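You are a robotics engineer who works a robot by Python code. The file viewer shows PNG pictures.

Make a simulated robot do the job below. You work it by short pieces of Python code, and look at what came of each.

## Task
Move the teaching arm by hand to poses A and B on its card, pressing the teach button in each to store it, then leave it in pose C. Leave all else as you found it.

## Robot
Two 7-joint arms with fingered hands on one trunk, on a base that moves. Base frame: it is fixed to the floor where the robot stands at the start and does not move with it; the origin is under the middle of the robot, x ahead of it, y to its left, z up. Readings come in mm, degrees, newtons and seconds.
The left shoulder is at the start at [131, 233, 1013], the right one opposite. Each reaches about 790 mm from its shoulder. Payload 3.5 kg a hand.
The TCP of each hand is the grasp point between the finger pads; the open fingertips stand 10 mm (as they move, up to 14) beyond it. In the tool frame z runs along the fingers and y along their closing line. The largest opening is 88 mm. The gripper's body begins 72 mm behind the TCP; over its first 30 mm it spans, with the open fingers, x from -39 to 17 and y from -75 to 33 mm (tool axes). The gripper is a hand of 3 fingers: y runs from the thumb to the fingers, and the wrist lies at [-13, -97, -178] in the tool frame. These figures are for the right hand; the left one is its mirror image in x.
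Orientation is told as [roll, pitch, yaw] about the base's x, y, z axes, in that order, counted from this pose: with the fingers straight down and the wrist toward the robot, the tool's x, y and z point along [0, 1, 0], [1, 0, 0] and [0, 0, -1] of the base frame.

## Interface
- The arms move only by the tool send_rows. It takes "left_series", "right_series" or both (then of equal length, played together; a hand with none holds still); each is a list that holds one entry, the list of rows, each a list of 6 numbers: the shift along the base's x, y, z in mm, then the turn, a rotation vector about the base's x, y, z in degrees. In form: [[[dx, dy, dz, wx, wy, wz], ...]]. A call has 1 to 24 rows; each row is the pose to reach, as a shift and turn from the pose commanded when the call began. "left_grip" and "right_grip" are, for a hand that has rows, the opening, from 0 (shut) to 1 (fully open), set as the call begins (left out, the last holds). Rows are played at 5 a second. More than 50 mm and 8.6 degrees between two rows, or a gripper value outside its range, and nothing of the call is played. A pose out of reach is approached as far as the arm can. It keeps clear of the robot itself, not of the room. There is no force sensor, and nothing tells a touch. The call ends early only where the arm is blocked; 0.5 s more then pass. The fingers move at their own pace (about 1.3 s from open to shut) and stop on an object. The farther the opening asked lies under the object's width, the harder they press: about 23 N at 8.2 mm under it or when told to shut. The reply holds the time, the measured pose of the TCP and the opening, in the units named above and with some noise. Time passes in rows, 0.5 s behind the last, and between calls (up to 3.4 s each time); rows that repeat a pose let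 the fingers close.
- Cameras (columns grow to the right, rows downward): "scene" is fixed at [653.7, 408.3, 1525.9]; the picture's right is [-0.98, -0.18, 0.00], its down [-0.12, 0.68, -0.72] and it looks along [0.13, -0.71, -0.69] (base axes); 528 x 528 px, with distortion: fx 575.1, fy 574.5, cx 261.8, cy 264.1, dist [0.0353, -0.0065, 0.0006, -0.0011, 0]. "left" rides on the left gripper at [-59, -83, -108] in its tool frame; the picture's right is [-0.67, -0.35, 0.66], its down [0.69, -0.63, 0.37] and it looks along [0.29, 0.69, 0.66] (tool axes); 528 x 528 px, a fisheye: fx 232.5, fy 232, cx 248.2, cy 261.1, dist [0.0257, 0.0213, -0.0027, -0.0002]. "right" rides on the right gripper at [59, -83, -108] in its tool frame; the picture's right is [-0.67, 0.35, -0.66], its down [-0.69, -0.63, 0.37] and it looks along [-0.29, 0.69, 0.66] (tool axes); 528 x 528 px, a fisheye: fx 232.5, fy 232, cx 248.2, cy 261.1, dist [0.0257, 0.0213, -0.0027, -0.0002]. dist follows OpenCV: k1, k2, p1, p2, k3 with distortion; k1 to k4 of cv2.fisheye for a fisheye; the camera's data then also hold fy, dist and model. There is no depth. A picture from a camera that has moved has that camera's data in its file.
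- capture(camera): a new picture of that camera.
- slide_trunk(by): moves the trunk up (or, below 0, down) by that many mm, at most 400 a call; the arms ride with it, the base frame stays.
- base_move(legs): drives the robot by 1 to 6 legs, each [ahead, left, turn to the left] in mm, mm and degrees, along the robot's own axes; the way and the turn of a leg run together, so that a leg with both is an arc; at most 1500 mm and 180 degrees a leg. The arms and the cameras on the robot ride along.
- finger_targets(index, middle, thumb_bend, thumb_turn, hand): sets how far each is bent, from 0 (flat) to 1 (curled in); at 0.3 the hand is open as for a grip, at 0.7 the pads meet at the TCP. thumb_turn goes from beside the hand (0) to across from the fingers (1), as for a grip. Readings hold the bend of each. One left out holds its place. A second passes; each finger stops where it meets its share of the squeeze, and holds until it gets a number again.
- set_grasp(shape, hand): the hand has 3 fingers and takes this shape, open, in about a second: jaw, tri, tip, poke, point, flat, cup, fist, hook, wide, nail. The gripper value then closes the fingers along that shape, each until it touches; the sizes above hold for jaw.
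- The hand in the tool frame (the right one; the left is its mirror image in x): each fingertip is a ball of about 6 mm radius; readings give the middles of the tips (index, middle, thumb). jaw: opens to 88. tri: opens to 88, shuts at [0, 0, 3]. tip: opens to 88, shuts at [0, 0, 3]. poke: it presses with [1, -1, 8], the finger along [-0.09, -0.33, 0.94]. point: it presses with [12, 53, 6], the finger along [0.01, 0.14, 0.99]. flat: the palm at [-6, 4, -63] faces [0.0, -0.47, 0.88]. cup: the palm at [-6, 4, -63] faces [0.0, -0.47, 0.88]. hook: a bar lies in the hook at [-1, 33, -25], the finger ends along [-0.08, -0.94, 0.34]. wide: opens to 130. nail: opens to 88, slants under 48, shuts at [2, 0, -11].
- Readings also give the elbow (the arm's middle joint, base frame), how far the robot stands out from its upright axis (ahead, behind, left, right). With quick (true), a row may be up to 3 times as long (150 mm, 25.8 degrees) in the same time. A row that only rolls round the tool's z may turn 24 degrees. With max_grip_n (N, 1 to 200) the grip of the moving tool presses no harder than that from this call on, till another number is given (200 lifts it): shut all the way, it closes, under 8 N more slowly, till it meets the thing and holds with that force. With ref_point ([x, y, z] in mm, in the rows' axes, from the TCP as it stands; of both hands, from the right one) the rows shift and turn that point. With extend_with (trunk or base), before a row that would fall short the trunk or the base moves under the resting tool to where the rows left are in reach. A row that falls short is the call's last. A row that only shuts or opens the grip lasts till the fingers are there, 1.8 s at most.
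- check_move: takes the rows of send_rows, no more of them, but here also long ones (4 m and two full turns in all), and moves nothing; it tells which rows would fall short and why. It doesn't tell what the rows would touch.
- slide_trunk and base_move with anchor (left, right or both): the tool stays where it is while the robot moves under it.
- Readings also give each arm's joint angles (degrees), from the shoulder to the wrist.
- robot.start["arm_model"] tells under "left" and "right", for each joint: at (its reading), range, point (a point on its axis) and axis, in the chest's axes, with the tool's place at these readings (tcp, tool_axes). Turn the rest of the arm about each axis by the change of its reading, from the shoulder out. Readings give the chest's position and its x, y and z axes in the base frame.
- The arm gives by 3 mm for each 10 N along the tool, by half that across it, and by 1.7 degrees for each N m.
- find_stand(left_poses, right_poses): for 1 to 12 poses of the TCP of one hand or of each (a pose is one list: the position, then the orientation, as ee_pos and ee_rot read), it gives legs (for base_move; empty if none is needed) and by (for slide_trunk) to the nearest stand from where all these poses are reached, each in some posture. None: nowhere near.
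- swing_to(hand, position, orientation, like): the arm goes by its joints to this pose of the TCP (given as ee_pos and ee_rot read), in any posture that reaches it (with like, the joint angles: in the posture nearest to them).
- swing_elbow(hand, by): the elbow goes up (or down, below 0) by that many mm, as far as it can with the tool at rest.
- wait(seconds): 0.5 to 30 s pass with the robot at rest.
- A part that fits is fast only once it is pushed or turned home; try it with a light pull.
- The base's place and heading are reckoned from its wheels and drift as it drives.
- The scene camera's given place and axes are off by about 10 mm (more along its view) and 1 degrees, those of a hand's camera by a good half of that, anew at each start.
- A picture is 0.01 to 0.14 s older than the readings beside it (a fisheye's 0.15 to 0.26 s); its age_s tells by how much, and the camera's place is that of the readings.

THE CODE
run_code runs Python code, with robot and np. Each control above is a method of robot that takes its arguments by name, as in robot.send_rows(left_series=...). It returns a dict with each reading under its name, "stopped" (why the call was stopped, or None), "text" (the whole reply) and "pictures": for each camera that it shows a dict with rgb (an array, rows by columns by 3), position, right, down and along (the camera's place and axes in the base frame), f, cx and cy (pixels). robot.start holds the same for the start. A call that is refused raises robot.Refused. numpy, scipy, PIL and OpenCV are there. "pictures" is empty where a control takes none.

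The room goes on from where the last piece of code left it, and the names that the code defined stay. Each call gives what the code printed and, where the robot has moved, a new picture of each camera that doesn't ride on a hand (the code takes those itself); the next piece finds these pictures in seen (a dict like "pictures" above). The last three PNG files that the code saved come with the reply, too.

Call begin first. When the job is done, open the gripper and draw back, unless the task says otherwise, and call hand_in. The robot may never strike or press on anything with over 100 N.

Request:
begin()

```text
The code runs in /workdir/runs/start0.
time: 0.0
left_ee_pos: [543.4, 108.6, 954.6]
left_ee_rot: [0.0, 0.1, -0.1]
left_grip_width: 87.5
left_shape: jaw
left_bend: [0.3, 0.3, 0.3, 0.97]
left_fingertips: [[-5.9, 48.7, 2.5], [8.8, 49.5, 2.6], [-0.6, -50.0, 0.8]]
left_joint angles: [104.1, 61.1, -55.2, 118.3, 109.1, -119.1, 117.3]
left_elbow: [382.5, 395.2, 1062.7]
right_ee_pos: [455.0, -329.1, 910.3]
right_ee_rot: [0.0, 0.0, -0.1]
right_grip_width: 87.6
right_shape: jaw
right_bend: [0.3, 0.3, 0.3, 0.97]
right_fingertips: [[5.2, 49.6, 2.3], [-8.8, 50.1, 3.0], [-0.1, -50.4, 1.5]]
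right_joint angles: [11.9, 93.8, 28.0, 134.6, -129.8, 93.7, -157.4]
right_elbow: [159.4, -538.0, 1023.0]
trunk travel left (down, up): [-100.0, 355.0]
robot x, y, heading: [-0.3, -0.1, -0.0]
stands out: [607.0, 250.0, 460.0, 605.0]
chest position: [71.8, -1.1, 1009.2]
chest axes: [[0.9449, 0.0003, -0.3274], [0.0, 1.0, 0.0008], [0.3274, -0.0008, 0.9449]]
at 0 s; pictures: scene
```

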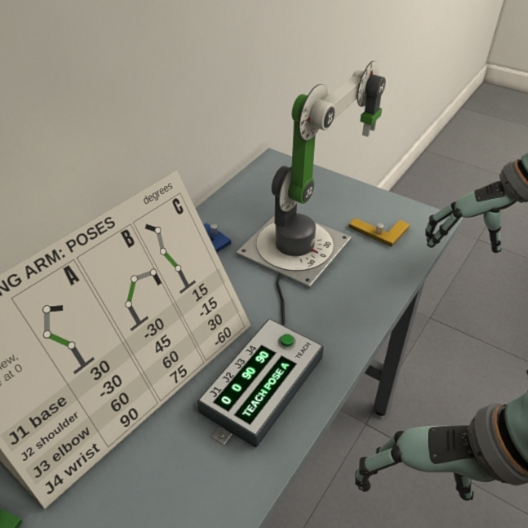

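```python
from PIL import Image
import cv2, json
def show(p,name,box=None,scale=2):
    im=Image.fromarray(p['rgb'] if isinstance(p,dict) else p)
    if box: im=im.crop(box)
    im=im.resize((int(im.width*scale),int(im.height*scale)),Image.LANCZOS)
    im.save(name)
print({k:v for k,v in robot.start.items() if k!='pictures'})
s=robot.capture(camera='scene')
print(s.keys()); print({k:v for k,v in s['pictures']['scene'].items() if k!='rgb'})
S0=s['pictures']['scene']
show(S0,'s.png',scale=2.5)
l=robot.capture(camera='left')['pictures']['left']; r=robot.capture(camera='right')['pictures']['right']
print({k:v for k,v in l.items() if k!='rgb'})
show(l,'l.png');show(r,'r.png')
```

```text
{'stopped': None, 'text': 'time: 0.0\nleft_ee_pos: [543.4, 108.6, 954.6]\nleft_ee_rot: [0.0, 0.1, -0.1]\nleft_grip_width: 87.5\nleft_shape: jaw\nleft_bend: [0.3, 0.3, 0.3, 0.97]\nleft_fingertips: [[-5.9, 48.7, 2.5], [8.8, 49.5, 2.6], [-0.6, -50.0, 0.8]]\nleft_joint angles: [104.1, 61.1, -55.2, 118.3, 109.1, -119.1, 117.3]\nleft_elbow: [382.5, 395.2, 1062.7]\nright_ee_pos: [455.0, -329.1, 910.3]\nright_ee_rot: [0.0, 0.0, -0.1]\nright_grip_width: 87.6\nright_shape: jaw\nright_bend: [0.3, 0.3, 0.3, 0.97]\nright_fingertips: [[5.2, 49.6, 2.3], [-8.8, 50.1, 3.0], [-0.1, -50.4, 1.5]]\nright_joint angles: [11.9, 93.8, 28.0, 134.6, -129.8, 93.7, -157.4]\nright_elbow: [159.4, -538.0, 1023.0]\ntrunk travel left (down, up): [-100.0, 355.0]\nrobot x, y, heading: [-0.3, -0.1, -0.0]\nstands out: [607.0, 250.0, 460.0, 605.0]\nchest position: [71.8, -1.1, 1009.2]\nchest axes: [[0.9449, 0.0003, -0.3274], [0.0, 1.0, 0.0008], [0.3274, -0.0008, 0.9449]]', 'time': 0.0, 'left_ee_pos': [543.4, 108.6, 954.6], 'left_ee_rot': [0.0, 0.1, -0.1], 'left_grip_width': 87.5, 'left_shape': 'jaw', 'left_bend': [0.3, 0.3, 0.3,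 0.97], 'left_fingertips': [[-5.9, 48.7, 2.5], [8.8, 49.5, 2.6], [-0.6, -50.0, 0.8]], 'left_joint angles': [104.1, 61.1, -55.2, 118.3, 109.1, -119.1, 117.3], 'left_elbow': [382.5, 395.2, 1062.7], 'right_ee_pos': [455.0, -329.1, 910.3], 'right_ee_rot': [0.0, 0.0, -0.1], 'right_grip_width': 87.6, 'right_shape': 'jaw', 'right_bend': [0.3, 0.3, 0.3, 0.97], 'right_fingertips': [[5.2, 49.6, 2.3], [-8.8, 50.1, 3.0], [-0.1, -50.4, 1.5]], 'right_joint angles': [11.9, 93.8, 28.0, 134.6, -129.8, 93.7, -157.4], 'right_elbow': [159.4, -538.0, 1023.0], 'trunk travel left (down, up)': [-100.0, 355.0], 'robot x, y, heading': [-0.3, -0.1, -0.0], 'stands out': [607.0, 250.0, 460.0, 605.0], 'chest position': [71.8, -1.1, 1009.2], 'chest axes': [[0.9449, 0.0003, -0.3274], [0.0, 1.0, 0.0008], [0.3274, -0.0008, 0.9449]], 'arm_model': {'left': {'at': [104.15, 61.06, -55.16, 118.32, 109.15, -119.12, 117.29], 'range': [[-66.0, 170.0], [-23.0, 147.0], [-147.0, 147.0], [2.0, 144.0], [-164.0, 164.0], [-164.0, 164.0], [-172.0, 172.0]], 'point': [[35.6, 173.8, 0.1], [54.9, 233.9, 23.8], [117.9, 289.0, 57.7], [276.8, 395.4, 151.0], [302.9, 311.9, 190.4], [308.7, 123.9, 239.5], [354.4, 123.9, 209.0]], 'axis': [[0.001, -0.9556, -0.2948], [-0.2483, -0.2858, 0.9256], [-0.6977, -0.6101, -0.3755], [0.5877, -0.1877, -0.787], [-0.0297, 0.9671, -0.2528], [-0.8432, 0.3963, -0.3633], [-0.8319, 0.0008, 0.555]], 'slides': [False, False, False, False, False, False, False], 'tcp': [458.8, 111.0, 103.7], 'tool_axes': [[-0.0001, 1.0, -0.0017], [0.9439, 0.0006, 0.3304], [0.3304, -0.0015, -0.9438]]}, 'right': {'at': [11.93, 93.79, 28.05, 134.59, -129.79, 93.68, -157.35], 'range': [[-66.0, 170.0], [-23.0, 147.0], [-147.0, 147.0], [2.0, 144.0], [-164.0, 164.0], [-164.0, 164.0], [-172.0, 172.0]], 'point': [[35.6, -172.2, 0.3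], [39.7, -239.4, 0.8], [43.9, -329.4, 7.3], [76.0, -537.1, 40.9], [139.4, -486.5, 92.1], [239.1, -339.2, 170.5], [284.8, -339.2, 140.0]], 'axis': [[-0.0015, -0.9551, 0.2963], [-0.9776, -0.061, -0.2014], [0.0473, -0.9963, 0.0719], [-0.6406, 0.025, 0.7675], [0.5125, 0.7581, 0.4032], [0.2309, 0.799, -0.5553], [0.8316, -0.0003, -0.5554]], 'slides': [False, False, False, False, False, False, False], 'tcp': [389.2, -326.5, 34.6], 'tool_axes': [[0.0002, 1.0, -0.0003], [0.944, -0.0001, 0.3299], [0.3299, -0.0004, -0.944]]}}}
dict_keys(['stopped', 'text', 'taken', 'pictures'])
{'position': array([ 653.7,  408.3, 1525.9]), 'right': array([-0.9838, -0.179 ,  0.    ]), 'down': array([-0.1235,  0.6789, -0.7238]), 'along': array([ 0.1296, -0.7121, -0.69  ]), 'f': 575.1, 'cx': 261.8, 'cy': 264.1, 'fy': 574.5, 'dist': array([ 0.0353, -0.0065,  0.0006, -0.0011,  0.    ]), 'model': 'radial', 'age_s': 0.095}
{'position': array([ 460.2,   49.8, 1063. ]), 'right': array([-0.349 , -0.6688, -0.6564]), 'down': array([-0.6301,  0.686 , -0.364 ]), 'along': array([ 0.6937,  0.2866, -0.6609]), 'f': 232.5, 'cx': 248.2, 'cy': 261.1, 'fy': 232.0, 'dist': array([ 0.0257,  0.0213, -0.0027, -0.0002]), 'model': 'fisheye', 'age_s': 0.244}
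at 0 s; pictures: s.png, l.png, r.png
```

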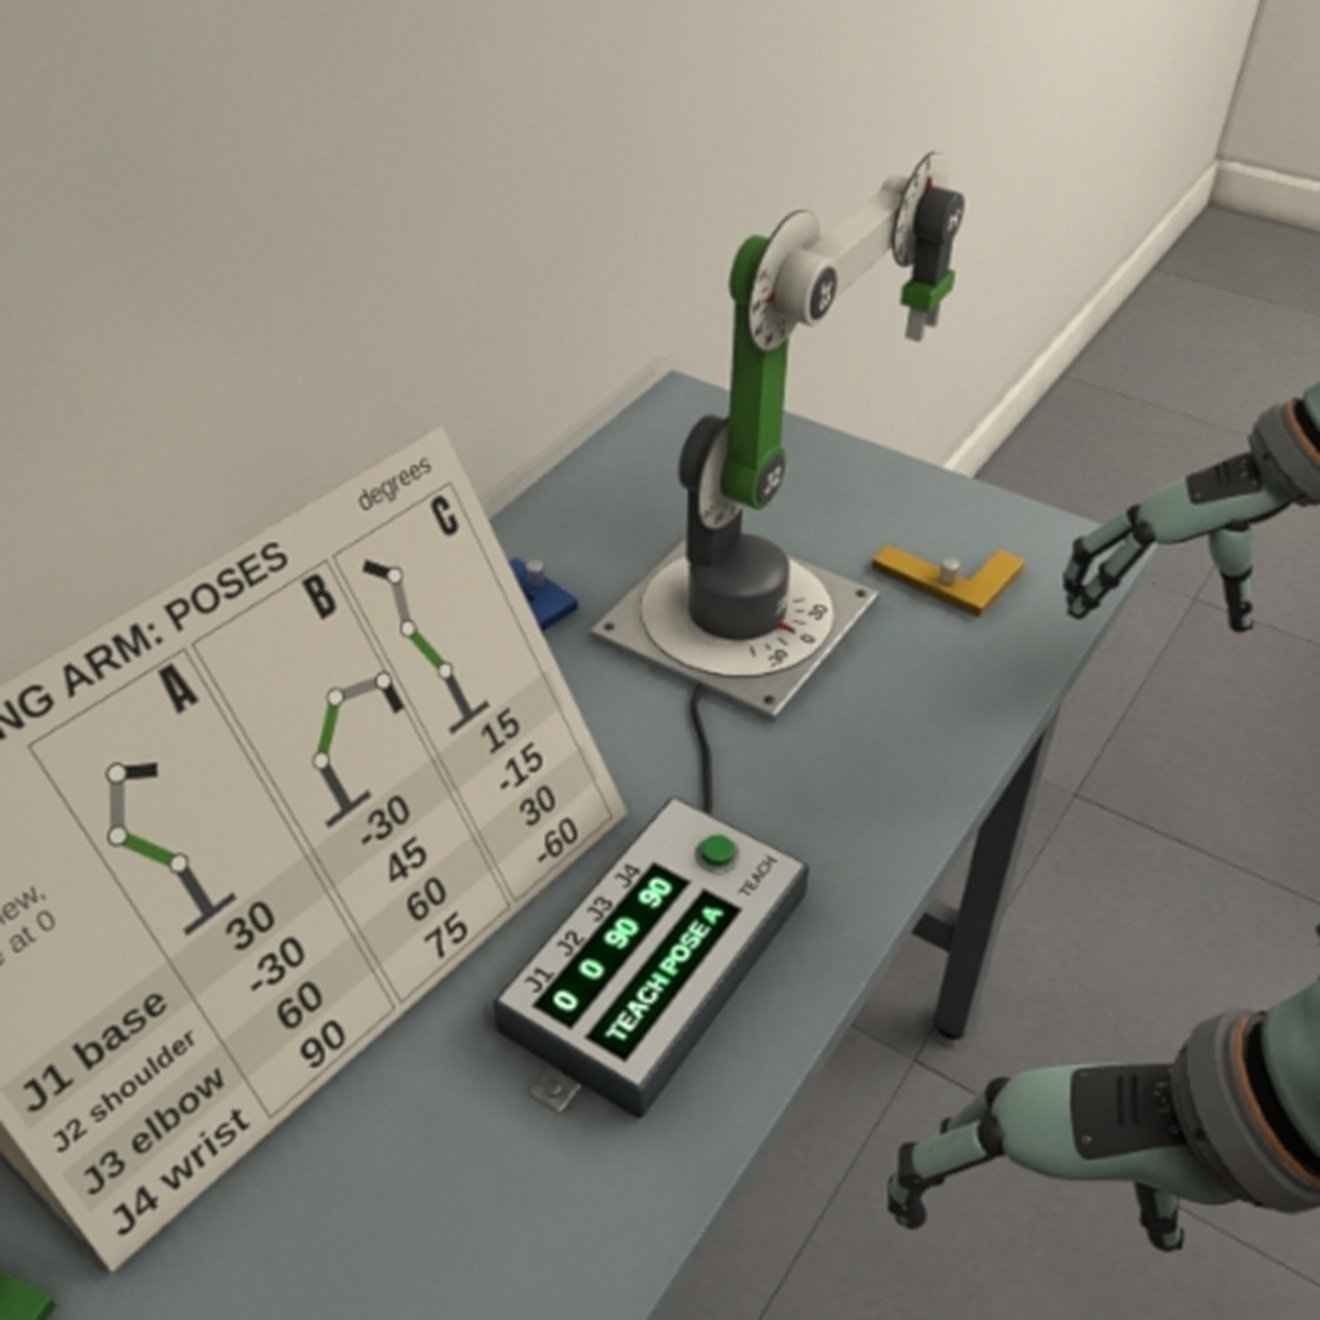

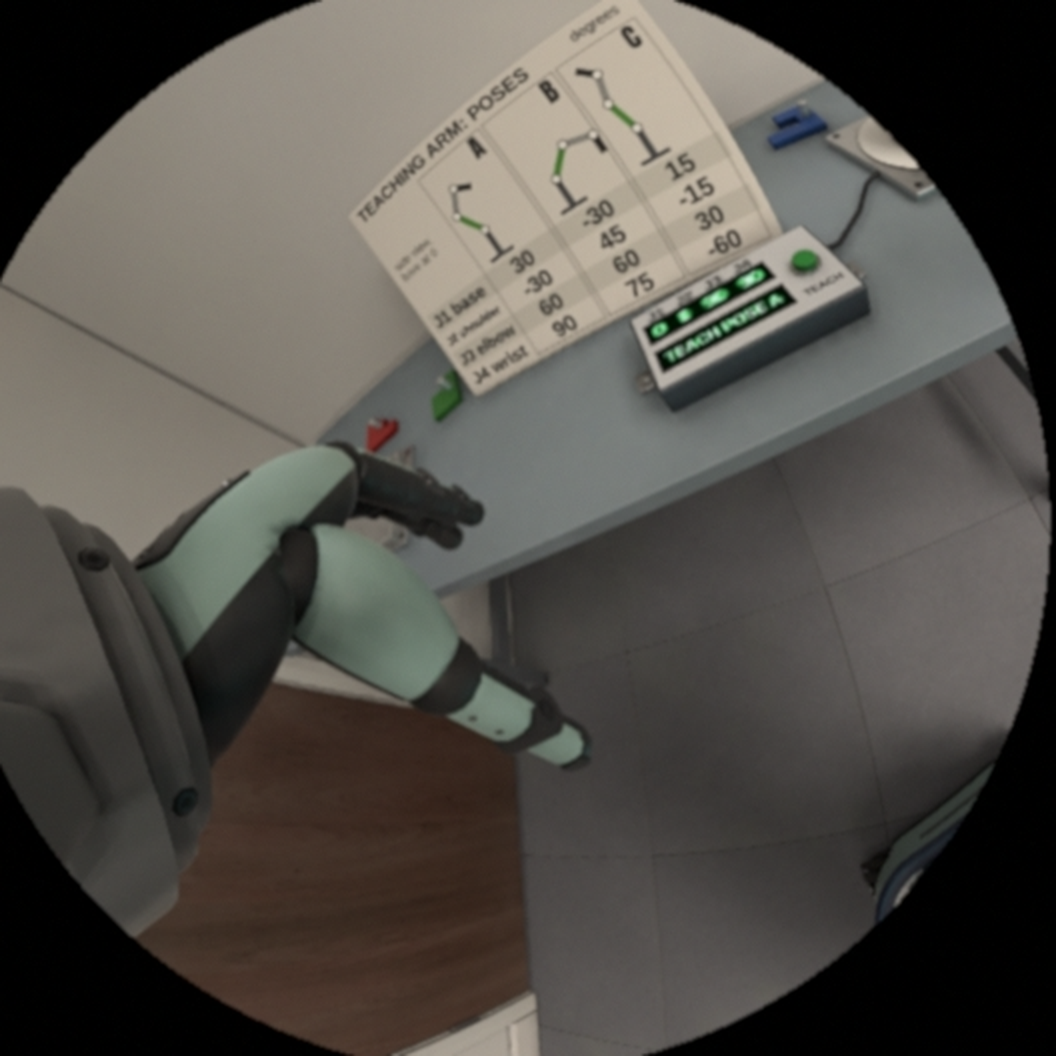

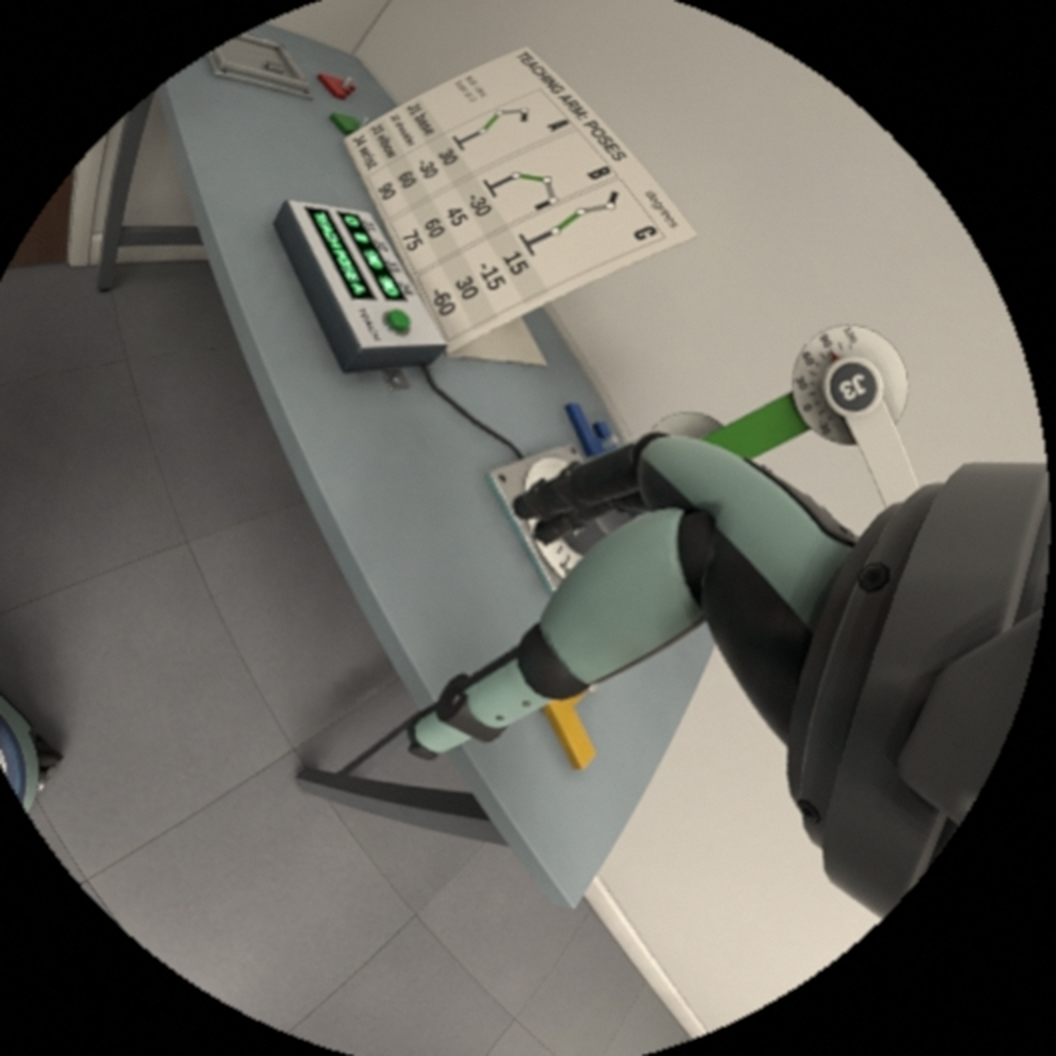

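```python
from scipy.spatial.transform import Rotation as Rot
from scipy.optimize import least_squares
from PIL import ImageDraw
np.set_printoptions(precision=2,suppress=True,linewidth=150)
def camR(p):
    R=np.array([p['right'],p['down'],p['along']],float).T
    u,_,vt=np.linalg.svd(R); return u@vt
def Kmat(p): return np.array([[p['f'],0,p['cx']],[0,p['fy'],p['cy']],[0,0,1.]])
def proj(p,X):
    X=np.atleast_2d(np.array(X,float)); c=(X-p['position'])@camR(p)
    d=p['dist']
    if p['model']=='fisheye':
        r=np.hypot(c[:,0],c[:,1]); th=np.arctan2(r,c[:,2])
        td=th*(1+d[0]*th**2+d[1]*th**4+d[2]*th**6+d[3]*th**8)
        x=c[:,0]/np.maximum(r,1e-9)*td; y=c[:,1]/np.maximum(r,1e-9)*td
    else:
        a=c[:,0]/c[:,2]; b=c[:,1]/c[:,2]; r2=a*a+b*b
        k=1+d[0]*r2+d[1]*r2**2+d[4]*r2**3
        x=a*k+2*d[2]*a*b+d[3]*(r2+2*a*a); y=b*k+d[2]*(r2+2*b*b)+2*d[3]*a*b
    return np.c_[p['f']*x+p['cx'],p['fy']*y+p['cy']]
def ray(p,uv):
    x=(uv[0]-p['cx'])/p['f']; y=(uv[1]-p['cy'])/p['fy']; d=p['dist']
    if p['model']=='fisheye':
        td=np.hypot(x,y); th=td
        for i in range(30): th=td/(1+d[0]*th**2+d[1]*th**4+d[2]*th**6+d[3]*th**8)
        v=np.array([x/td*np.sin(th),y/td*np.sin(th),np.cos(th)])
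    else:
        q=cv2.undistortPoints(np.array([[uv]],float),Kmat(p),np.array(d,float))[0,0]
        v=np.array([q[0],q[1],1.]); v/=np.linalg.norm(v)
    return camR(p)@v
def tri(obs):
    A=np.zeros((3,3));b=np.zeros(3)
    for p,uv in obs:
        v=ray(p,uv);M=np.eye(3)-np.outer(v,v);A+=M;b+=M@p['position']
    X=np.linalg.solve(A,b)
    return X,[np.round(proj(p,X)[0]-uv,1) for p,uv in obs]
def onz(p,uv,z):
    v=ray(p,uv); return p['position']+v*(z-p['position'][2])/v[2]
def grid(p,name,box,scale,step=10):
    im=Image.fromarray(p['rgb']).crop(box); im=im.resize((im.width*scale,im.height*scale),Image.BICUBIC)
    d=ImageDraw.Draw(im)
    for x in range((box[0]//step+1)*step,box[2],step):
        X=(x+.5-box[0])*scale; d.line([X,0,X,8],fill=(255,0,0)); d.text((X+2,8),str(x),fill=(255,0,0))
        for y in range((box[1]//step+1)*step,box[3],step):
            Y=(y+.5-box[1])*scale; d.ellipse([X-1,Y-1,X+1,Y+1],fill=(255,0,0))
    for y in range((box[1]//step+1)*step,box[3],step):
        Y=(y+.5-box[1])*scale; d.line([0,Y,8,Y],fill=(255,0,0)); d.text((10,Y-5),str(y),fill=(255,0,0))
    im.save(name)
L0,R0=l,r
def h(x,y,s): return np.array([x/s-.5,y/s-.5])
print('button',tri([(S0,h(717,850,2.5)),(L0,h(805,260,2)),(R0,h(399,321,2))]))
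print('J3 cap',tri([(S0,h(826,291,2.5)),(R0,h(854,386,2))]))
print('plate corner',tri([(S0,h(774,712,2.5)),(L0,h(921,193,2)),(R0,h(489,473,2))]))
print('card corner BL',tri([(S0,h(112,1272,2.5)),(L0,h(475,397,2)),(R0,h(344,142,2))]))
print('card corner BR',tri([(S0,h(626,812,2.5)),(R0,h(448,352,2))]))
print('card corner TR',tri([(S0,h(443,427,2.5)),(R0,h(696,235,2))]))
print('card corner TL',tri([(L0,h(349,215,2)),(R0,h(527,47,2))]))
grid(S0,'s.png',(220,40,420,300),5)
```

```text
button (array([ 722.84, -195.63,  770.9 ]), [array([-0.5,  1.2]), array([ 0.7, -1.2]), array([-0.1, -0.1])])
J3 cap (array([ 697.37, -446.55, 1047.75]), [array([-1. ,  2.1]), array([2.5, 0.4])])
plate corner (array([ 700.56, -357.32,  742.41]), [array([0.6, 1.7]), array([-0.6, -0.8]), array([0.9, 0.4])])
card corner BL (array([1010.04,  123.7 ,  732.99]), [array([-1.8,  1.8]), array([ 2.2, -1. ]), array([-0.3, -1.4])])
card corner BR (array([ 793.6 , -244.33,  740.  ]), [array([0.2, 0.6]), array([ 0.6, -0. ])])
card corner TR (array([ 923.84, -319.1 ,  999.82]), [array([-0.2,  1.8]), array([1.3, 0. ])])
card corner TL (array([1149.  ,   48.31,  998.17]), [array([0.6, 0.7]), array([ 0.7, -0.5])])
at 0 s; pictures: s.png
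```

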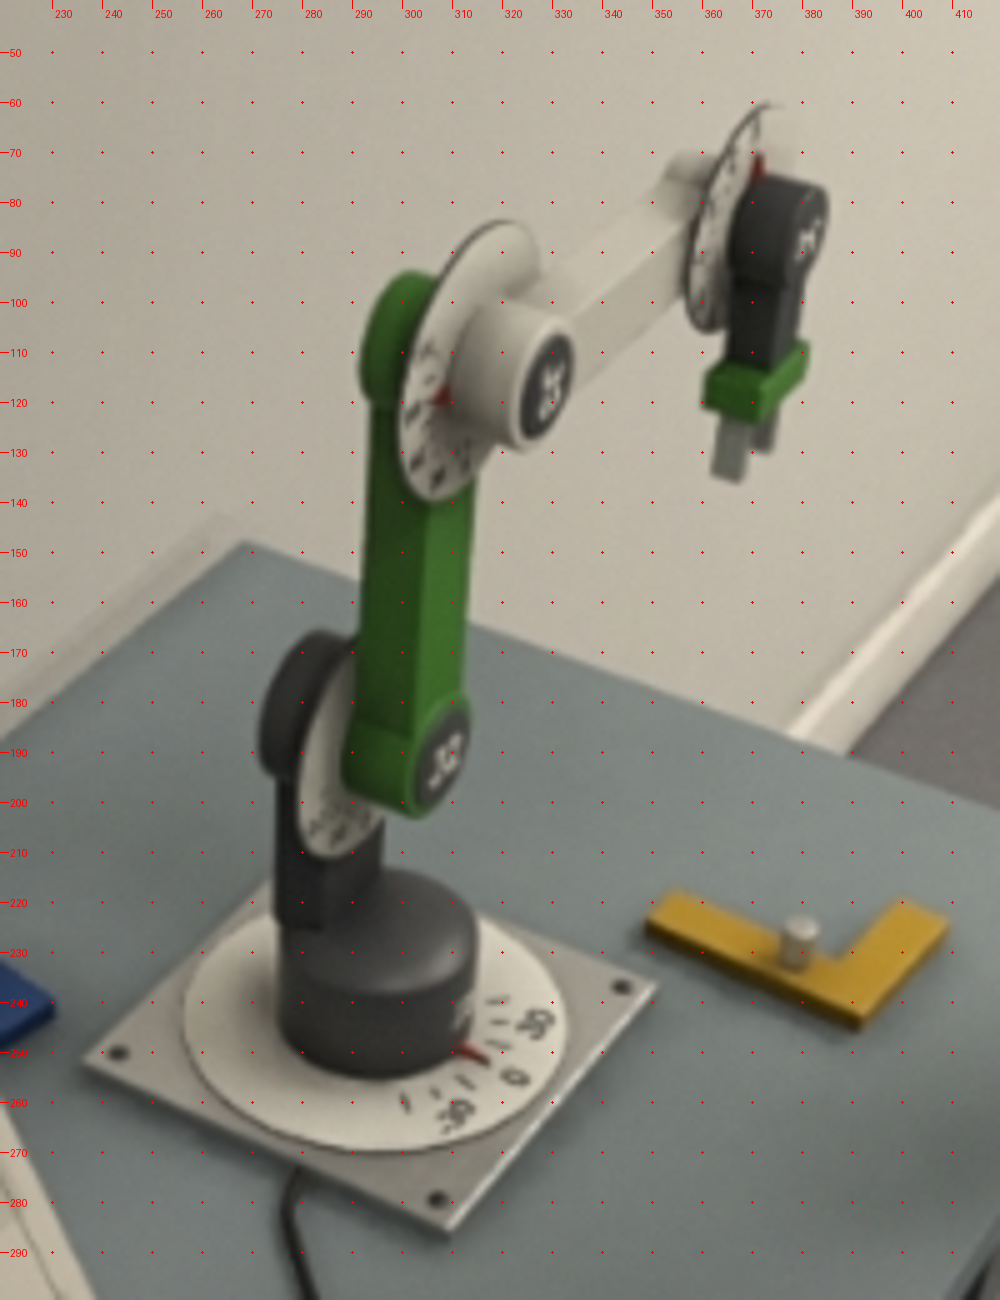

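```python
for n,uv in [('far corner',(268.5,148)),('front right corner',h(1160,543,2.5)),('front edge',h(650,1318,2.5)),('front edge2',h(1045,720,2.5)),('back edge',h(500,510,2.5))]:
    print(n,onz(S0,uv,735))
print('R front right corner',onz(R0,h(574,907,2),735), onz(R0,h(160,90,2),735), onz(R0,h(300,490,2),735))
for uv in [(236,251),(309.5,286),(351,236.5)]: print('plate',onz(S0,uv,742))
for uv in [(243.3,250.3),(307.3,279.5),(344,237)]: print('screw',onz(S0,uv,742))
for uv in [(349,224),(392,244),(409,224),(400,219.5)]: print('yellow',onz(S0,uv,742))
print('leg',onz(S0,h(950,1035,2.5),0),onz(R0,h(303,772,2),0),onz(R0,h(105,290,2),0))
print('wall base',onz(S0,h(965,480,2.5),0),onz(S0,h(1210,205,2.5),0),onz(S0,h(1318,232,2.5),0))
print('cabinet',onz(L0,h(535,995,2),0),onz(L0,h(518,750,2),0))
for n,uv in [('a',h(672,799,2.5)),('b',h(807,866,2.5)),('c',h(640,1083,2.5)),('d',h(497,1003,2.5))]: print(n,onz(S0,uv,765))
```

```text
far corner [ 861.67 -829.52  735.  ]
front right corner [ 397.51 -633.6   735.  ]
front edge [713.7   94.88 735.  ]
front edge2 [ 498.33 -397.45  735.  ]
back edge [ 974.66 -576.62  735.  ]
R front right corner [ 403.32 -625.35  735.  ] [775.62 259.53 735.  ] [ 549.29 -248.32  735.  ]
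plate [ 859.16 -429.18  742.  ]
plate [ 700.98 -357.55  742.  ]
plate [ 633.32 -515.82  742.  ]
screw [ 845.05 -433.89  742.  ]
screw [ 707.22 -374.11  742.  ]
screw [ 647.51 -511.63  742.  ]
yellow [ 640.31 -555.9   742.  ]
yellow [ 549.21 -507.24  742.  ]
yellow [ 514.89 -578.6   742.  ]
yellow [ 533.8  -590.54  742.  ]
leg [ 474.32 -587.67    0.  ] [ 481.37 -592.85    0.  ] [995.65 595.22   0.  ]
wall base [  485.   -1723.13     0.  ] [  -35.01 -2881.77     0.  ] [ -256.24 -2787.18     0.  ]
cabinet [ 225.38 1068.86    0.  ] [874.31 790.98   0.  ]
a [ 760.57 -242.25  765.  ]
b [ 661.94 -200.43  765.  ]
c [741.56 -23.45 765.  ]
d [837.88 -61.07 765.  ]
at 0 s; pictures: none, as the robot has not moved
```

```python
O=np.array([746,-472.5,735.]); psi=-23.3
def axes(a):
    a=np.radians(a); n=np.array([np.cos(a),np.sin(a),0]); u=np.array([np.sin(a),-np.cos(a),0]); return u,n
U,N=axes(psi); Z=np.array([0,0,1.])
def toT(X): d=np.array(X)-O; return np.array([d@U,d@N,d[2]])
def frT(t): return O+t[0]*U+t[1]*N+t[2]*Z
def onplane(p,uv,P0,nn):
    v=ray(p,uv); return p['position']+v*((P0-p['position'])@nn)/(v@nn)
print('J2',toT(onplane(S0,(308,191.5),O,U)),'J3',toT(onplane(S0,(329,117),O,U)))
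j3=onplane(S0,(329,117),O,U)
print('J4',toT(onz(S0,(381.5,87),j3[2])))
R00=np.array([[0,1,0],[1,0,0],[0,0,-1.]]).T
def rpy2R(e): return Rot.from_euler('xyz',e,degrees=True).as_matrix()@R00
def R2rpy(R): return Rot.from_matrix(R@R00.T).as_euler('xyz',degrees=True)
def mkR(z,y):
    z=np.array(z,float);z/=np.linalg.norm(z);y=np.array(y,float);y-=z*(y@z);y/=np.linalg.norm(y);return np.array([np.cross(y,z),y,z]).T
import warnings; warnings.simplefilter('ignore')
def linkpose(q,s=100,sign=1):
    u,n=axes(psi+q[0]); a2=np.radians(q[1]);a3=np.radians(q[1]+q[2])
    d=lambda a: u*np.sin(a)+Z*np.cos(a)
    P=O+Z*145+170*d(a2)+s*d(a3)-n*35
    return P,mkR(n,sign*d(a3-np.pi/2))
qs=[(0,0,90),(30,0,90),(30,-30,60),(30,45,60),(-30,45,60),(15,45,60),(15,-15,30)]
for sign in (1,-1):
    poses=[list(P)+list(R2rpy(R)) for P,R in (linkpose(q,sign=sign) for q in qs)]
    poses=[[float(x) for x in p] for p in poses]
    for hand in('left','right'):
        try:
            res=robot.find_stand(**{hand+'_poses':poses}); print(sign,hand,res['text'])
        except Exception as e: print(e)
```

```text
J2 [ -0.   -23.19 148.55] J3 [ -0.   -52.62 311.74]
J4 [143.58 -79.5  311.74]
1 left legs: [[150.0, -525.0, 0.0]]
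by: 0.0
1 right legs: [[75.0, -225.0, 0.0]]
by: 0.0
-1 left legs: [[75.0, -675.0, 0.0]]
by: -100.0
-1 right legs: [[75.0, -225.0, 0.0]]
by: 0.0
at 0 s; pictures: scene
```

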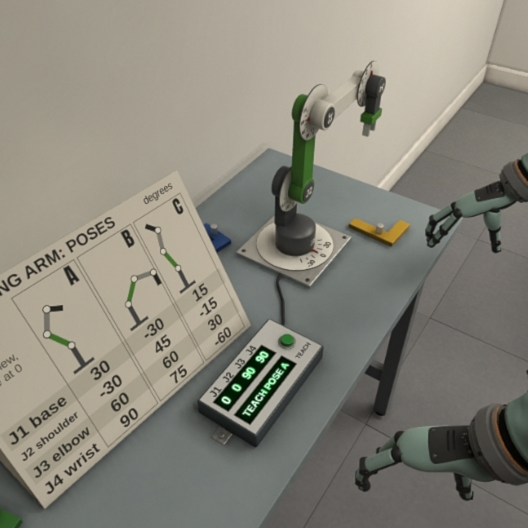

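```python
AM=robot.start['arm_model']
def fk(hand,q,full=False):
    m=AM[hand]; R=np.eye(3); t=np.zeros(3); pts=[]
    for i in range(7):
        p=np.array(m['point'][i]); a=np.array(m['axis'][i]); a=a/np.linalg.norm(a)
        pts.append(R@p+t)
        Ri=Rot.from_rotvec(a*np.radians(q[i]-m['at'][i])).as_matrix()
        t=R@(p-Ri@p)+t; R=R@Ri
    P=R@np.array(m['tcp'])+t; RR=R@np.array(m['tool_axes']).T
    return (P,RR,pts) if full else (P,RR)
st=robot.start
C0=np.array(st['chest position']); CA0=np.array(st['chest axes']).T
for hd in('left','right'):
    P,RR,pts=fk(hd,st[hd+'_joint angles'],True); print(C0+CA0@P,R2rpy(CA0@RR)); print(np.array([C0+CA0@p for p in pts]))
def ik(hand,P,R,C,CA,q0,w=0.02,qref=None):
    rg=np.array(AM[hand]['range']); mid=rg.mean(1) if qref is None else np.array(qref); half=(rg[:,1]-rg[:,0])/2
    Pc=CA.T@(P-C); Rc=CA.T@R
    def f(q):
        p,r=fk(hand,q)
        return np.r_[p-Pc,Rot.from_matrix(r@Rc.T).as_rotvec()*300,((q-mid)/half)**3*3,(q-q0)*w]
    s=least_squares(f,np.clip(q0,rg[:,0]+1,rg[:,1]-1),bounds=(rg[:,0],rg[:,1]),max_nfev=60)
    return s.x,np.linalg.norm(s.fun[:6]),np.min(np.minimum(s.x-rg[:,0],rg[:,1]-s.x))
def chest(bu,bn,dz=0,hd=0):
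    B=frT((bu,bn,0));B[2]=0;Rz=Rot.from_euler('z',psi+hd,degrees=True).as_matrix()
    return B+Rz@(C0+[0,0,dz]),Rz@CA0
import time
t0=time.time()
for hand,sign,bu,bn in [('right',1,-100,-700),('right',-1,-100,-700),('left',1,150,-700),('left',1,0,-700)]:
    C,CA=chest(bu,bn); q=np.array(st[hand+'_joint angles'],float); print(hand,sign,bu,bn)
    for qq in qs:
        P,R=linkpose(qq,sign=sign); q,e,m=ik(hand,P,R,C,CA,q); q,e,m=ik(hand,P,R,C,CA,q)
        print(qq,q.round(0),round(e,1),round(m),toT(C+CA@fk(hand,q,True)[2][3]).round(0))
print(time.time()-t0)
```

```text
[539.55 110.42 956.62] [-0.03 -0.16  0.13]
[[ 105.47  172.71  997.78]
 [ 131.47  232.8  1013.88]
 [ 202.05  287.96 1025.3 ]
 [ 382.67  394.49 1061.4 ]
 [ 420.38  311.   1089.93]
 [ 442.23  122.96 1134.14]
 [ 475.41  123.07 1090.34]]
[ 450.68 -327.62  913.73] [-0.03 -0.07  0.02]
[[ 105.54 -173.29  997.69]
 [ 109.56 -240.49  996.77]
 [ 115.65 -330.49 1001.48]
 [ 156.98 -538.21 1022.56]
 [ 233.68 -487.62 1050.1 ]
 [ 353.62 -340.34 1091.44]
 [ 386.75 -340.33 1047.61]]
right 1 -100 -700
(0, 0, 90) [  45.   24.    7.  105. -164.   -1. -172.] 80.6 0 [ 231. -414.   27.]
(30, 0, 90) [  56.   44.  -11.   90. -142.  -13. -158.] 0.1 14 [ 300. -375.  108.]
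(30, -30, 60) [  86.   70.  -48.  101. -154.  -15. -169.] 0.1 3 [ 350. -357.  276.]
(30, 45, 60) [  65.   56.  -39.   64. -105.  -44. -143.] 0.0 29 [ 331. -365.  166.]
(-30, 45, 60) [  27.  -17.   21.  108. -164.  -44. -172.] 131.7 0 [  52. -535.  -23.]
(15, 45, 60) [  44.   30.    8.   89. -148.  -10. -163.] 0.1 9 [ 261. -420.   37.]
(15, -15, 30) [ 105.   76.  -65.  105. -164.    5. -172.] 3.6 0 [ 349. -367.  346.]
right -1 -100 -700
(0, 0, 90) [  -3.  147.   16.   82. -164.  -57. -172.] 224.2 0 [ 298. -478.  493.]
(30, 0, 90) [ -22.  147.   42.   61. -164.  -82. -172.] 202.3 0 [ 295. -430.  462.]
(30, -30, 60) [   4.  147.   48.   65. -164. -123. -172.] 412.1 0 [ 286. -502.  511.]
(30, 45, 60) [ -45.  147.   55.   45. -164.  -84. -172.] 174.9 0 [ 305. -390.  404.]
(-30, 45, 60) [  11.  147.   -6.  119. -164.   -4. -172.] 210.5 0 [ 307. -517.  504.]
(15, 45, 60) [ -33.  147.   35.   57. -164.  -68. -172.] 150.4 0 [ 303. -409.  433.]
(15, -15, 30) [   2.  147.   93.  127. -164. -164.  -70.] 385.8 0 [ 280. -514.  519.]
left 1 150 -700
(0, 0, 90) [ 78.  38. -54. 106. -29. -85. 112.] 0.0 38 [-180. -304.  164.]
(30, 0, 90) [ 82.  12. -41.  72. -46. -95. 104.] 0.0 35 [ -47. -298.  145.]
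(30, -30, 60) [  79.   -0.  -11.   86.  -57. -109.  140.] 0.0 23 [  -1. -319.  126.]
(30, 45, 60) [101. -10. -55.  12. -43. -85. 122.] 8.9 10 [  89. -329.  213.]
(-30, 45, 60) [ 59.  40. -50. 118. -61. -43. 107.] 0.0 26 [-217. -366.   90.]
(15, 45, 60) [ 82.   6. -52.  63. -51. -80. 103.] 0.0 29 [ -16. -309.  136.]
(15, -15, 30) [  82.   -2.   -6.   92.  -45. -104.  142.] 0.0 21 [   9. -316.  139.]
left 1 0 -700
(0, 0, 90) [ 92.  14. -62.  81. -28. -93. 116.] 0.0 37 [-189. -283.  187.]
(30, 0, 90) [ 112.  -16.  -68.   12.  -14. -102.  132.] 7.5 7 [ -25. -351.  249.]
(30, -30, 60) [  97.  -15.  -12.   51.  -52. -128.  165.] 0.1 7 [ -58. -333.  205.]
(30, 45, 60) [106. -19. -58.  11. -37. -83. 115.] 91.1 4 [ -21. -359.  226.]
(-30, 45, 60) [ 75.  18. -63.  98. -55. -57. 106.] 0.0 41 [-233. -314.  112.]
(15, 45, 60) [108. -21. -82.  11. -19. -82. 125.] 34.8 2 [ -13. -370.  219.]
(15, -15, 30) [  97.  -14.  -11.   63.  -44. -119.  166.] 0.1 6 [ -63. -330.  204.]
2.0511317253112793
at 0 s; pictures: none, as the robot has not moved
```

```python
def _rod(a,th):
    K=np.array([[0,-a[2],a[1]],[a[2],0,-a[0]],[-a[1],a[0],0]]);return np.eye(3)+np.sin(th)*K+(1-np.cos(th))*K@K
_M={h_:dict(p=np.array(AM[h_]['point']),a=np.array(AM[h_]['axis'])/np.linalg.norm(AM[h_]['axis'],axis=1)[:,None],at=np.array(AM[h_]['at']),tcp=np.array(AM[h_]['tcp'])+np.array([4.5,-1.6*0,-1.0]),T=np.array(AM[h_]['tool_axes']).T,rg=np.array(AM[h_]['range'])) for h_ in AM}
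def fkj(hand,q):
    m=_M[hand];R=np.eye(3);t=np.zeros(3);ps=[];As=[]
    for i in range(7):
        p=m['p'][i];a=m['a'][i];ps.append(R@p+t);As.append(R@a)
        Ri=_rod(a,np.radians(q[i]-m['at'][i]));t=R@(p-Ri@p)+t;R=R@Ri
    P=R@m['tcp']+t;ps=np.array(ps);As=np.array(As)
    J=np.r_[np.cross(As,P-ps).T,As.T*300]*np.pi/180
    return P,R@m['T'],J,ps
def ik2(hand,P,R,C,CA,q0,it=40):
    rg=_M[hand]['rg'];Pc=CA.T@(P-C);Rc=CA.T@R;q=np.array(q0,float)
    for k in range(it):
        p,r,J,ps=fkj(hand,q);e=np.r_[Pc-p,Rot.from_matrix(Rc@r.T).as_rotvec()*300]
        g=np.exp(-(q-rg[:,0])/15)-np.exp(-(rg[:,1]-q)/15)
        Ji=J.T@np.linalg.inv(J@J.T+0.05*np.eye(6))
        dq=Ji@e+(np.eye(7)-Ji@J)@g*(12 if k<it-5 else 0)
        dq*=min(1,20/max(np.abs(dq).max(),1e-9));q=np.clip(q+dq,rg[:,0],rg[:,1])
    p,r,J,ps=fkj(hand,q);e=np.r_[Pc-p,Rot.from_matrix(Rc@r.T).as_rotvec()*300]
    return q,np.linalg.norm(e),np.min(np.minimum(q-rg[:,0],rg[:,1]-q)),np.array([C+CA@x for x in ps])
rng=np.random.default_rng(0)
def sols(hand,P,R,C,CA,n=12):
    rg=_M[hand]['rg'];out=[]
    for i in range(n):
        q,e,m,ps=ik2(hand,P,R,C,CA,rng.uniform(rg[:,0]*.8,rg[:,1]*.8),60)
        if e<1 and all(np.abs(q-o[0]).max()>60 for o in out): out.append((q,m))
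    return out
qs=[(0,0,90),(30,0,90),(30,-30,60),(30,0,90),(0,0,90),(-30,0,90),(-30,45,60),(-30,0,90),(15,0,90),(15,-15,30)]
t0=time.time()
for hand,sign,bu,bn,dz in [('right',1,-50,-720,0),('right',-1,-50,-720,0),('right',-1,-50,-720,150),('left',1,150,-720,0),('left',1,220,-720,100),('left',-1,150,-720,100)]:
    C,CA=chest(bu,bn,dz);print(hand,sign,bu,bn,dz)
    for q0,m0 in sols(hand,*linkpose(qs[0],sign=sign),C,CA):
        q=q0;res=[];el=[]
        for qq in qs:
            q,e,m,ps=ik2(hand,*linkpose(qq,sign=sign),C,CA,q);res.append(round(m) if e<1 else -round(e));el.append(toT(ps[3]))
        print('  ',q0.round(0),res,np.min(el,0).round(0),np.max(el,0).round(0))
print(time.time()-t0)
```

```text
right 1 -50 -720 0
   [ 60.  39. -29. 108. -43. -57. 100.] [36, 4, 20, 3, 36, 40, 27, 40, 43, 43] [ 219. -441.   22.] [ 365. -352.  376.]
   [  56.  -19.   21.  108. -144.   16.  113.] [4, 39, 50, 44, 36, 38, 27, 40, 44, 43] [  62. -454.    9.] [ 362. -333.  374.]
   [ 138.   47. -141.  109.   30. -129. -165.] [6, 12, -139, 12, 6, -6, -117, -6, 6, -274] [  46. -435.  370.] [ 328. -335.  551.]
   [ 53. -11.  14. 108.  12. -12. -24.] [15, 58, 49, 58, 15, 5, 28, 28, 44, 36] [  60. -483.  -15.] [ 363. -345.  398.]
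right -1 -50 -720 0
   [ 83.   6.   6. 102. 115. 145. -48.] [18, 26, 32, 25, 20, 8, 12, 8, 28, 33] [  30. -393.   68.] [ 150. -298.  211.]
   [  83.    7.    5.  102.   52. -145. -111.] [19, 30, 36, 31, 41, 36, 15, 38, 46, 39] [ 187. -367.  163.] [ 370. -298.  419.]
   [ 136.   65.  -98.  104. -134.   75.   57.] [28, 52, 13, 52, 27, 25, 12, 25, 40, 13] [ 172. -390.  377.] [ 362. -353.  510.]
right -1 -50 -720 150
   [ 124.   59. -108.  109. -155.   68.   82.] [10, 44, 1, 42, 9, 23, -12, 24, 18, 10] [ 115. -354.  505.] [ 357. -320.  620.]
left 1 150 -720 0
   [ 67.  25. -36. 101. -47. -63.  97.] [43, 33, 25, 35, 43, 31, 30, 31, 42, 23] [-262. -389.   99.] [   3. -313.  160.]
   [ 140.   30. -137.  101.   46. -132. -164.] [8, -53, 9, -53, 8, 8, 4, 8, 1, 20] [-190. -351.  381.] [  40. -312.  469.]
left 1 220 -720 100
   [ 43.   7. -11.  99. -96. -27. 108.] [38, 30, 24, 38, 44, 11, 27, 11, 43, 25] [-223. -445.  109.] [  31. -351.  204.]
   [ 72.  48. -66. 100. -37. -90. 136.] [41, 44, 21, 40, 44, 11, 27, 11, 43, 25] [-225. -444.  152.] [  31. -332.  233.]
   [ 43. -15.  10.  99. -24.  10.  -0.] [10, 14, 30, 36, 44, 37, 37, 37, 46, 39] [-236. -479.  101.] [  77. -349.  236.]
   [ 42.   1.  -5.  99.  60.  19. -76.] [33, 29, 34, 39, 44, 37, 37, 37, 49, 40] [-239. -450.  101.] [  18. -347.  250.]
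   [  45.  -21.   16.   99.  129.  -15. -146.] [2, -51, -64, -51, -103, -11, -141, -11, -114, -76] [ 108. -484.  114.] [ 224. -363.  478.]
   [ 73.  48. -67. 100.  90.  91. -97.] [44, 46, 41, 42, 44, 37, 37, 37, 52, 42] [-243. -417.  190.] [ -28. -325.  274.]
left -1 150 -720 100
   [ 73.   1. -12.  98. 126. 124. -17.] [30, 25, 24, 26, 31, 20, 25, 21, 27, 8] [ -71. -415.  125.] [  17. -311.  305.]
   [ 133.   44. -107.  100. -143.   73.   80.] [21, 32, -24, 34, 22, 26, -4, 26, 27, -15] [-297. -375.  382.] [  -6. -312.  525.]
   [  78.   17.  -26.   98.   51. -125.  -92.] [41, 35, 30, 40, 45, 27, 24, 27, 50, 29] [-283. -366.  262.] [ -16. -287.  383.]
   [125.  46. -96. 100.  76. -81. -62.] [44, 44, 28, 44, 44, 27, 23, 27, 55, 28] [-293. -371.  357.] [ -30. -288.  456.]
4.033475399017334
at 0 s; pictures: none, as the robot has not moved
```

```python
cur={}; last={'r':robot.start}
def meas(hand,r=None):
    r=r or last['r']; return np.array(r[hand+'_ee_pos'],float),rpy2R(r[hand+'_ee_rot'])
def sync(hands=('left','right')):
    for hd in hands: cur[hd]=meas(hd)
sync()
def interp(P0,R0_,wps,step,ang):
    out=[];P,R=P0,R0_
    for P1,R1 in wps:
        P1=np.array(P1,float);rv=Rot.from_matrix(R1@R.T).as_rotvec()
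        n=max(1,int(np.ceil(max(np.linalg.norm(P1-P)/step,np.degrees(np.linalg.norm(rv))/ang))))
        for k in range(1,n+1): out.append((P+(P1-P)*k/n,Rot.from_rotvec(rv*k/n).as_matrix()@R))
        P,R=P1,R1
    return out
def rows_of(hand,pts):
    P0,R0_=cur[hand]
    return [[float(x) for x in np.r_[P-P0,np.degrees(Rot.from_matrix(R@R0_.T).as_rotvec())]] for P,R in pts]
def report(hand):
    P,R=meas(hand);Pc,Rc=cur[hand]
    print(hand,'T',toT(P).round(1),'err(T)',(toT(P)-toT(Pc)).round(1),'rot err',np.degrees(Rot.from_matrix(R@Rc.T).as_rotvec()).round(1),'w',last['r'][hand+'_grip_width'],'q',last['r'][hand+'_joint angles'],'t',last['r']['time'])
def go(hand,wps,step=30,ang=6,grip=None,quiet=False,**kw):
    pts=interp(*cur[hand],wps,step,ang)
    while pts:
        ch,pts=pts[:24],pts[24:]
        a={hand+'_series':[rows_of(hand,ch)]}
        if grip is not None: a[hand+'_grip']=float(grip)
        r=robot.send_rows(**a,**kw); last['r']=r
        if r['stopped']:
            print('STOPPED',r['stopped']); print(r['text']); sync([hand]); return False
        cur[hand]=ch[-1]
        if np.linalg.norm(meas(hand)[0]-ch[-1][0])>15: print('LARGE ERR',r['text']); return False
    if not quiet: report(hand)
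    return True
def chk(hand,wps,step=45,ang=8):
    pts=interp(*cur[hand],wps,step,ang)
    if len(pts)>24: pts=[(np.array(P,float),R) for P,R in wps]
    r=robot.check_move(**{hand+'_series':[rows_of(hand,pts)]}); print(r['text']); return r
def cap(c): return robot.capture(camera=c)['pictures'][c]
def rz(a): return Rot.from_euler('z',a,degrees=True).as_matrix()
def rax(ax,a): return Rot.from_rotvec(np.array(ax,float)/np.linalg.norm(ax)*np.radians(a)).as_matrix()
P,R=cur['right']
wp=[(P+[-50,-30,60],rz(-50)@R)]
chk('right',wp)
go('right',wp)
r1=cap('right'); show(r1,'r.png')
print(last['r']['text'])
```

```text
every row is in reach
right fingertips at the last pose, as now bent (base frame): [[439.0, -392.0, 970.0], [428.0, -402.0, 969.0], [371.0, -319.0, 971.0]]
right T [  30.3 -361.3  235.9] err(T) [-0.5 -3.2  0.6] rot err [-0.1 -0.2  0. ] w 87.7 q [9.9, 107.7, 41.2, 136.6, -144.8, 137.6, -130.9] t 2.8
time: 2.8
left_ee_pos: [543.2, 108.9, 954.7]
left_ee_rot: [0.0, 0.1, -0.1]
left_grip_width: 87.5
left_shape: jaw
left_bend: [0.3, 0.3, 0.3, 0.97]
left_fingertips: [[-5.9, 48.7, 2.5], [8.8, 49.5, 2.6], [-0.6, -50.0, 0.8]]
left_joint angles: [104.2, 61.1, -55.2, 118.3, 109.2, -119.2, 117.3]
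left_elbow: [382.5, 395.2, 1062.7]
right_ee_pos: [402.2, -357.4, 970.9]
right_ee_rot: [0.1, -0.2, -50.1]
right_grip_width: 87.7
right_shape: jaw
right_bend: [0.3, 0.3, 0.3, 0.97]
right_fingertips: [[5.2, 49.6, 2.3], [-8.8, 50.1, 3.0], [-0.1, -50.4, 1.5]]
right_joint angles: [9.9, 107.7, 41.2, 136.6, -144.8, 137.6, -130.9]
right_elbow: [161.7, -517.4, 1098.8]
right joints allow a turn about the tool's z of: [290.0, -50.0]
trunk travel left (down, up): [-100.0, 355.0]
robot x, y, heading: [-0.3, -0.1, -0.0]
stands out: [607.0, 250.0, 460.0, 591.0]
chest position: [71.7, -1.0, 1009.2]
chest axes: [[0.9449, 0.0002, -0.3273], [0.0, 1.0, 0.0007], [0.3273, -0.0007, 0.9449]]
at 3 s; pictures: scene, r.png
```

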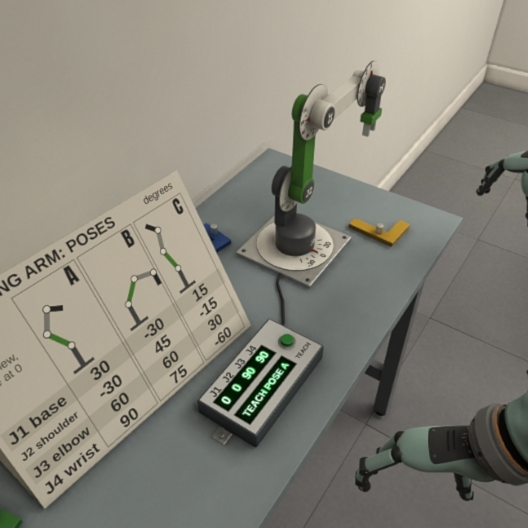

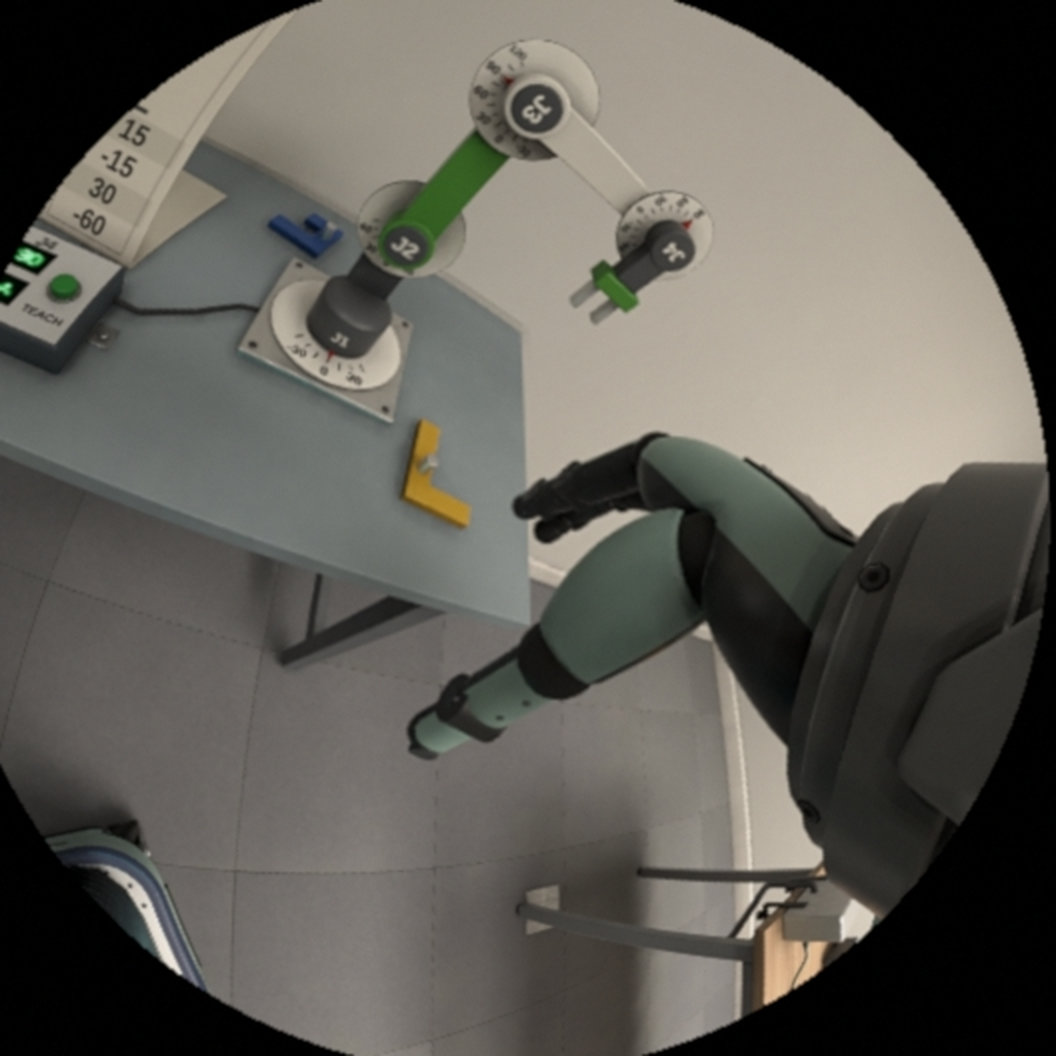

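```python
for uv in [(521,908),(641,872)]:
    X=onz(r1,h(*uv,2),0);print('desk leg',X,toT(X))
X=onz(r1,h(756,930,2),730);print('desk corner',X,toT(X))
for uv in [(135,835),(205,990),(60,835)]: print('base',onz(r1,h(*uv,2),100))
for n,a,b in [('J2',(308,191.5),h(405,247,2)),('J3',(329,117),h(537,108,2)),('J4',(381.5,87),h(674,251,2)),('s1',(307.3,279.5),h(253,345,2)),('s2',(344,237),h(385,409,2)),('s3',(243.3,250.3),h(299,265,2)),('btn',h(717,850,2.5),h(63,286,2))]:
    X,e=tri([(S0,a),(r1,b)]);print(n,toT(X),e)
grid(r1,'r.png',(170,10,370,180),6)
```

```text
desk leg [ -429.81 -1031.15     0.  ] [ 978.17 -858.95 -735.  ]
desk leg [ -694.98 -1618.68     0.  ] [1622.68 -870.1  -735.  ]
desk corner [-322.16 -982.46  730.  ] [ 890.88 -779.34   -5.  ]
base [ 196.64 -191.11  100.  ]
base [-129.26 -201.94  100.  ]
base [226.33 -60.06 100.  ]
J2 [  6.01 -20.02 143.29] [array([-0. ,  0.1]), array([ 0.1, -0.1])]
J3 [  4.6  -50.43 309.23] [array([ 0.1, -0.2]), array([-0.2,  0.1])]
J4 [147.69 -78.14 310.15] [array([ 0.2, -0.3]), array([-0.3,  0. ])]
s1 [-69.46 -72.06  -0.12] [array([0.1, 0.4]), array([ 0.3, -0.3])]
s2 [ 82.39 -71.94  -0.33] [array([0. , 0.2]), array([ 0.1, -0.1])]
s3 [-68.96  79.71  -0.15] [array([0.1, 0.3]), array([ 0.2, -0.2])]
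btn [-239.86 -129.55   30.65] [array([0.5, 0.8]), array([ 0.7, -0.7])]
at 3 s; pictures: r.png
```

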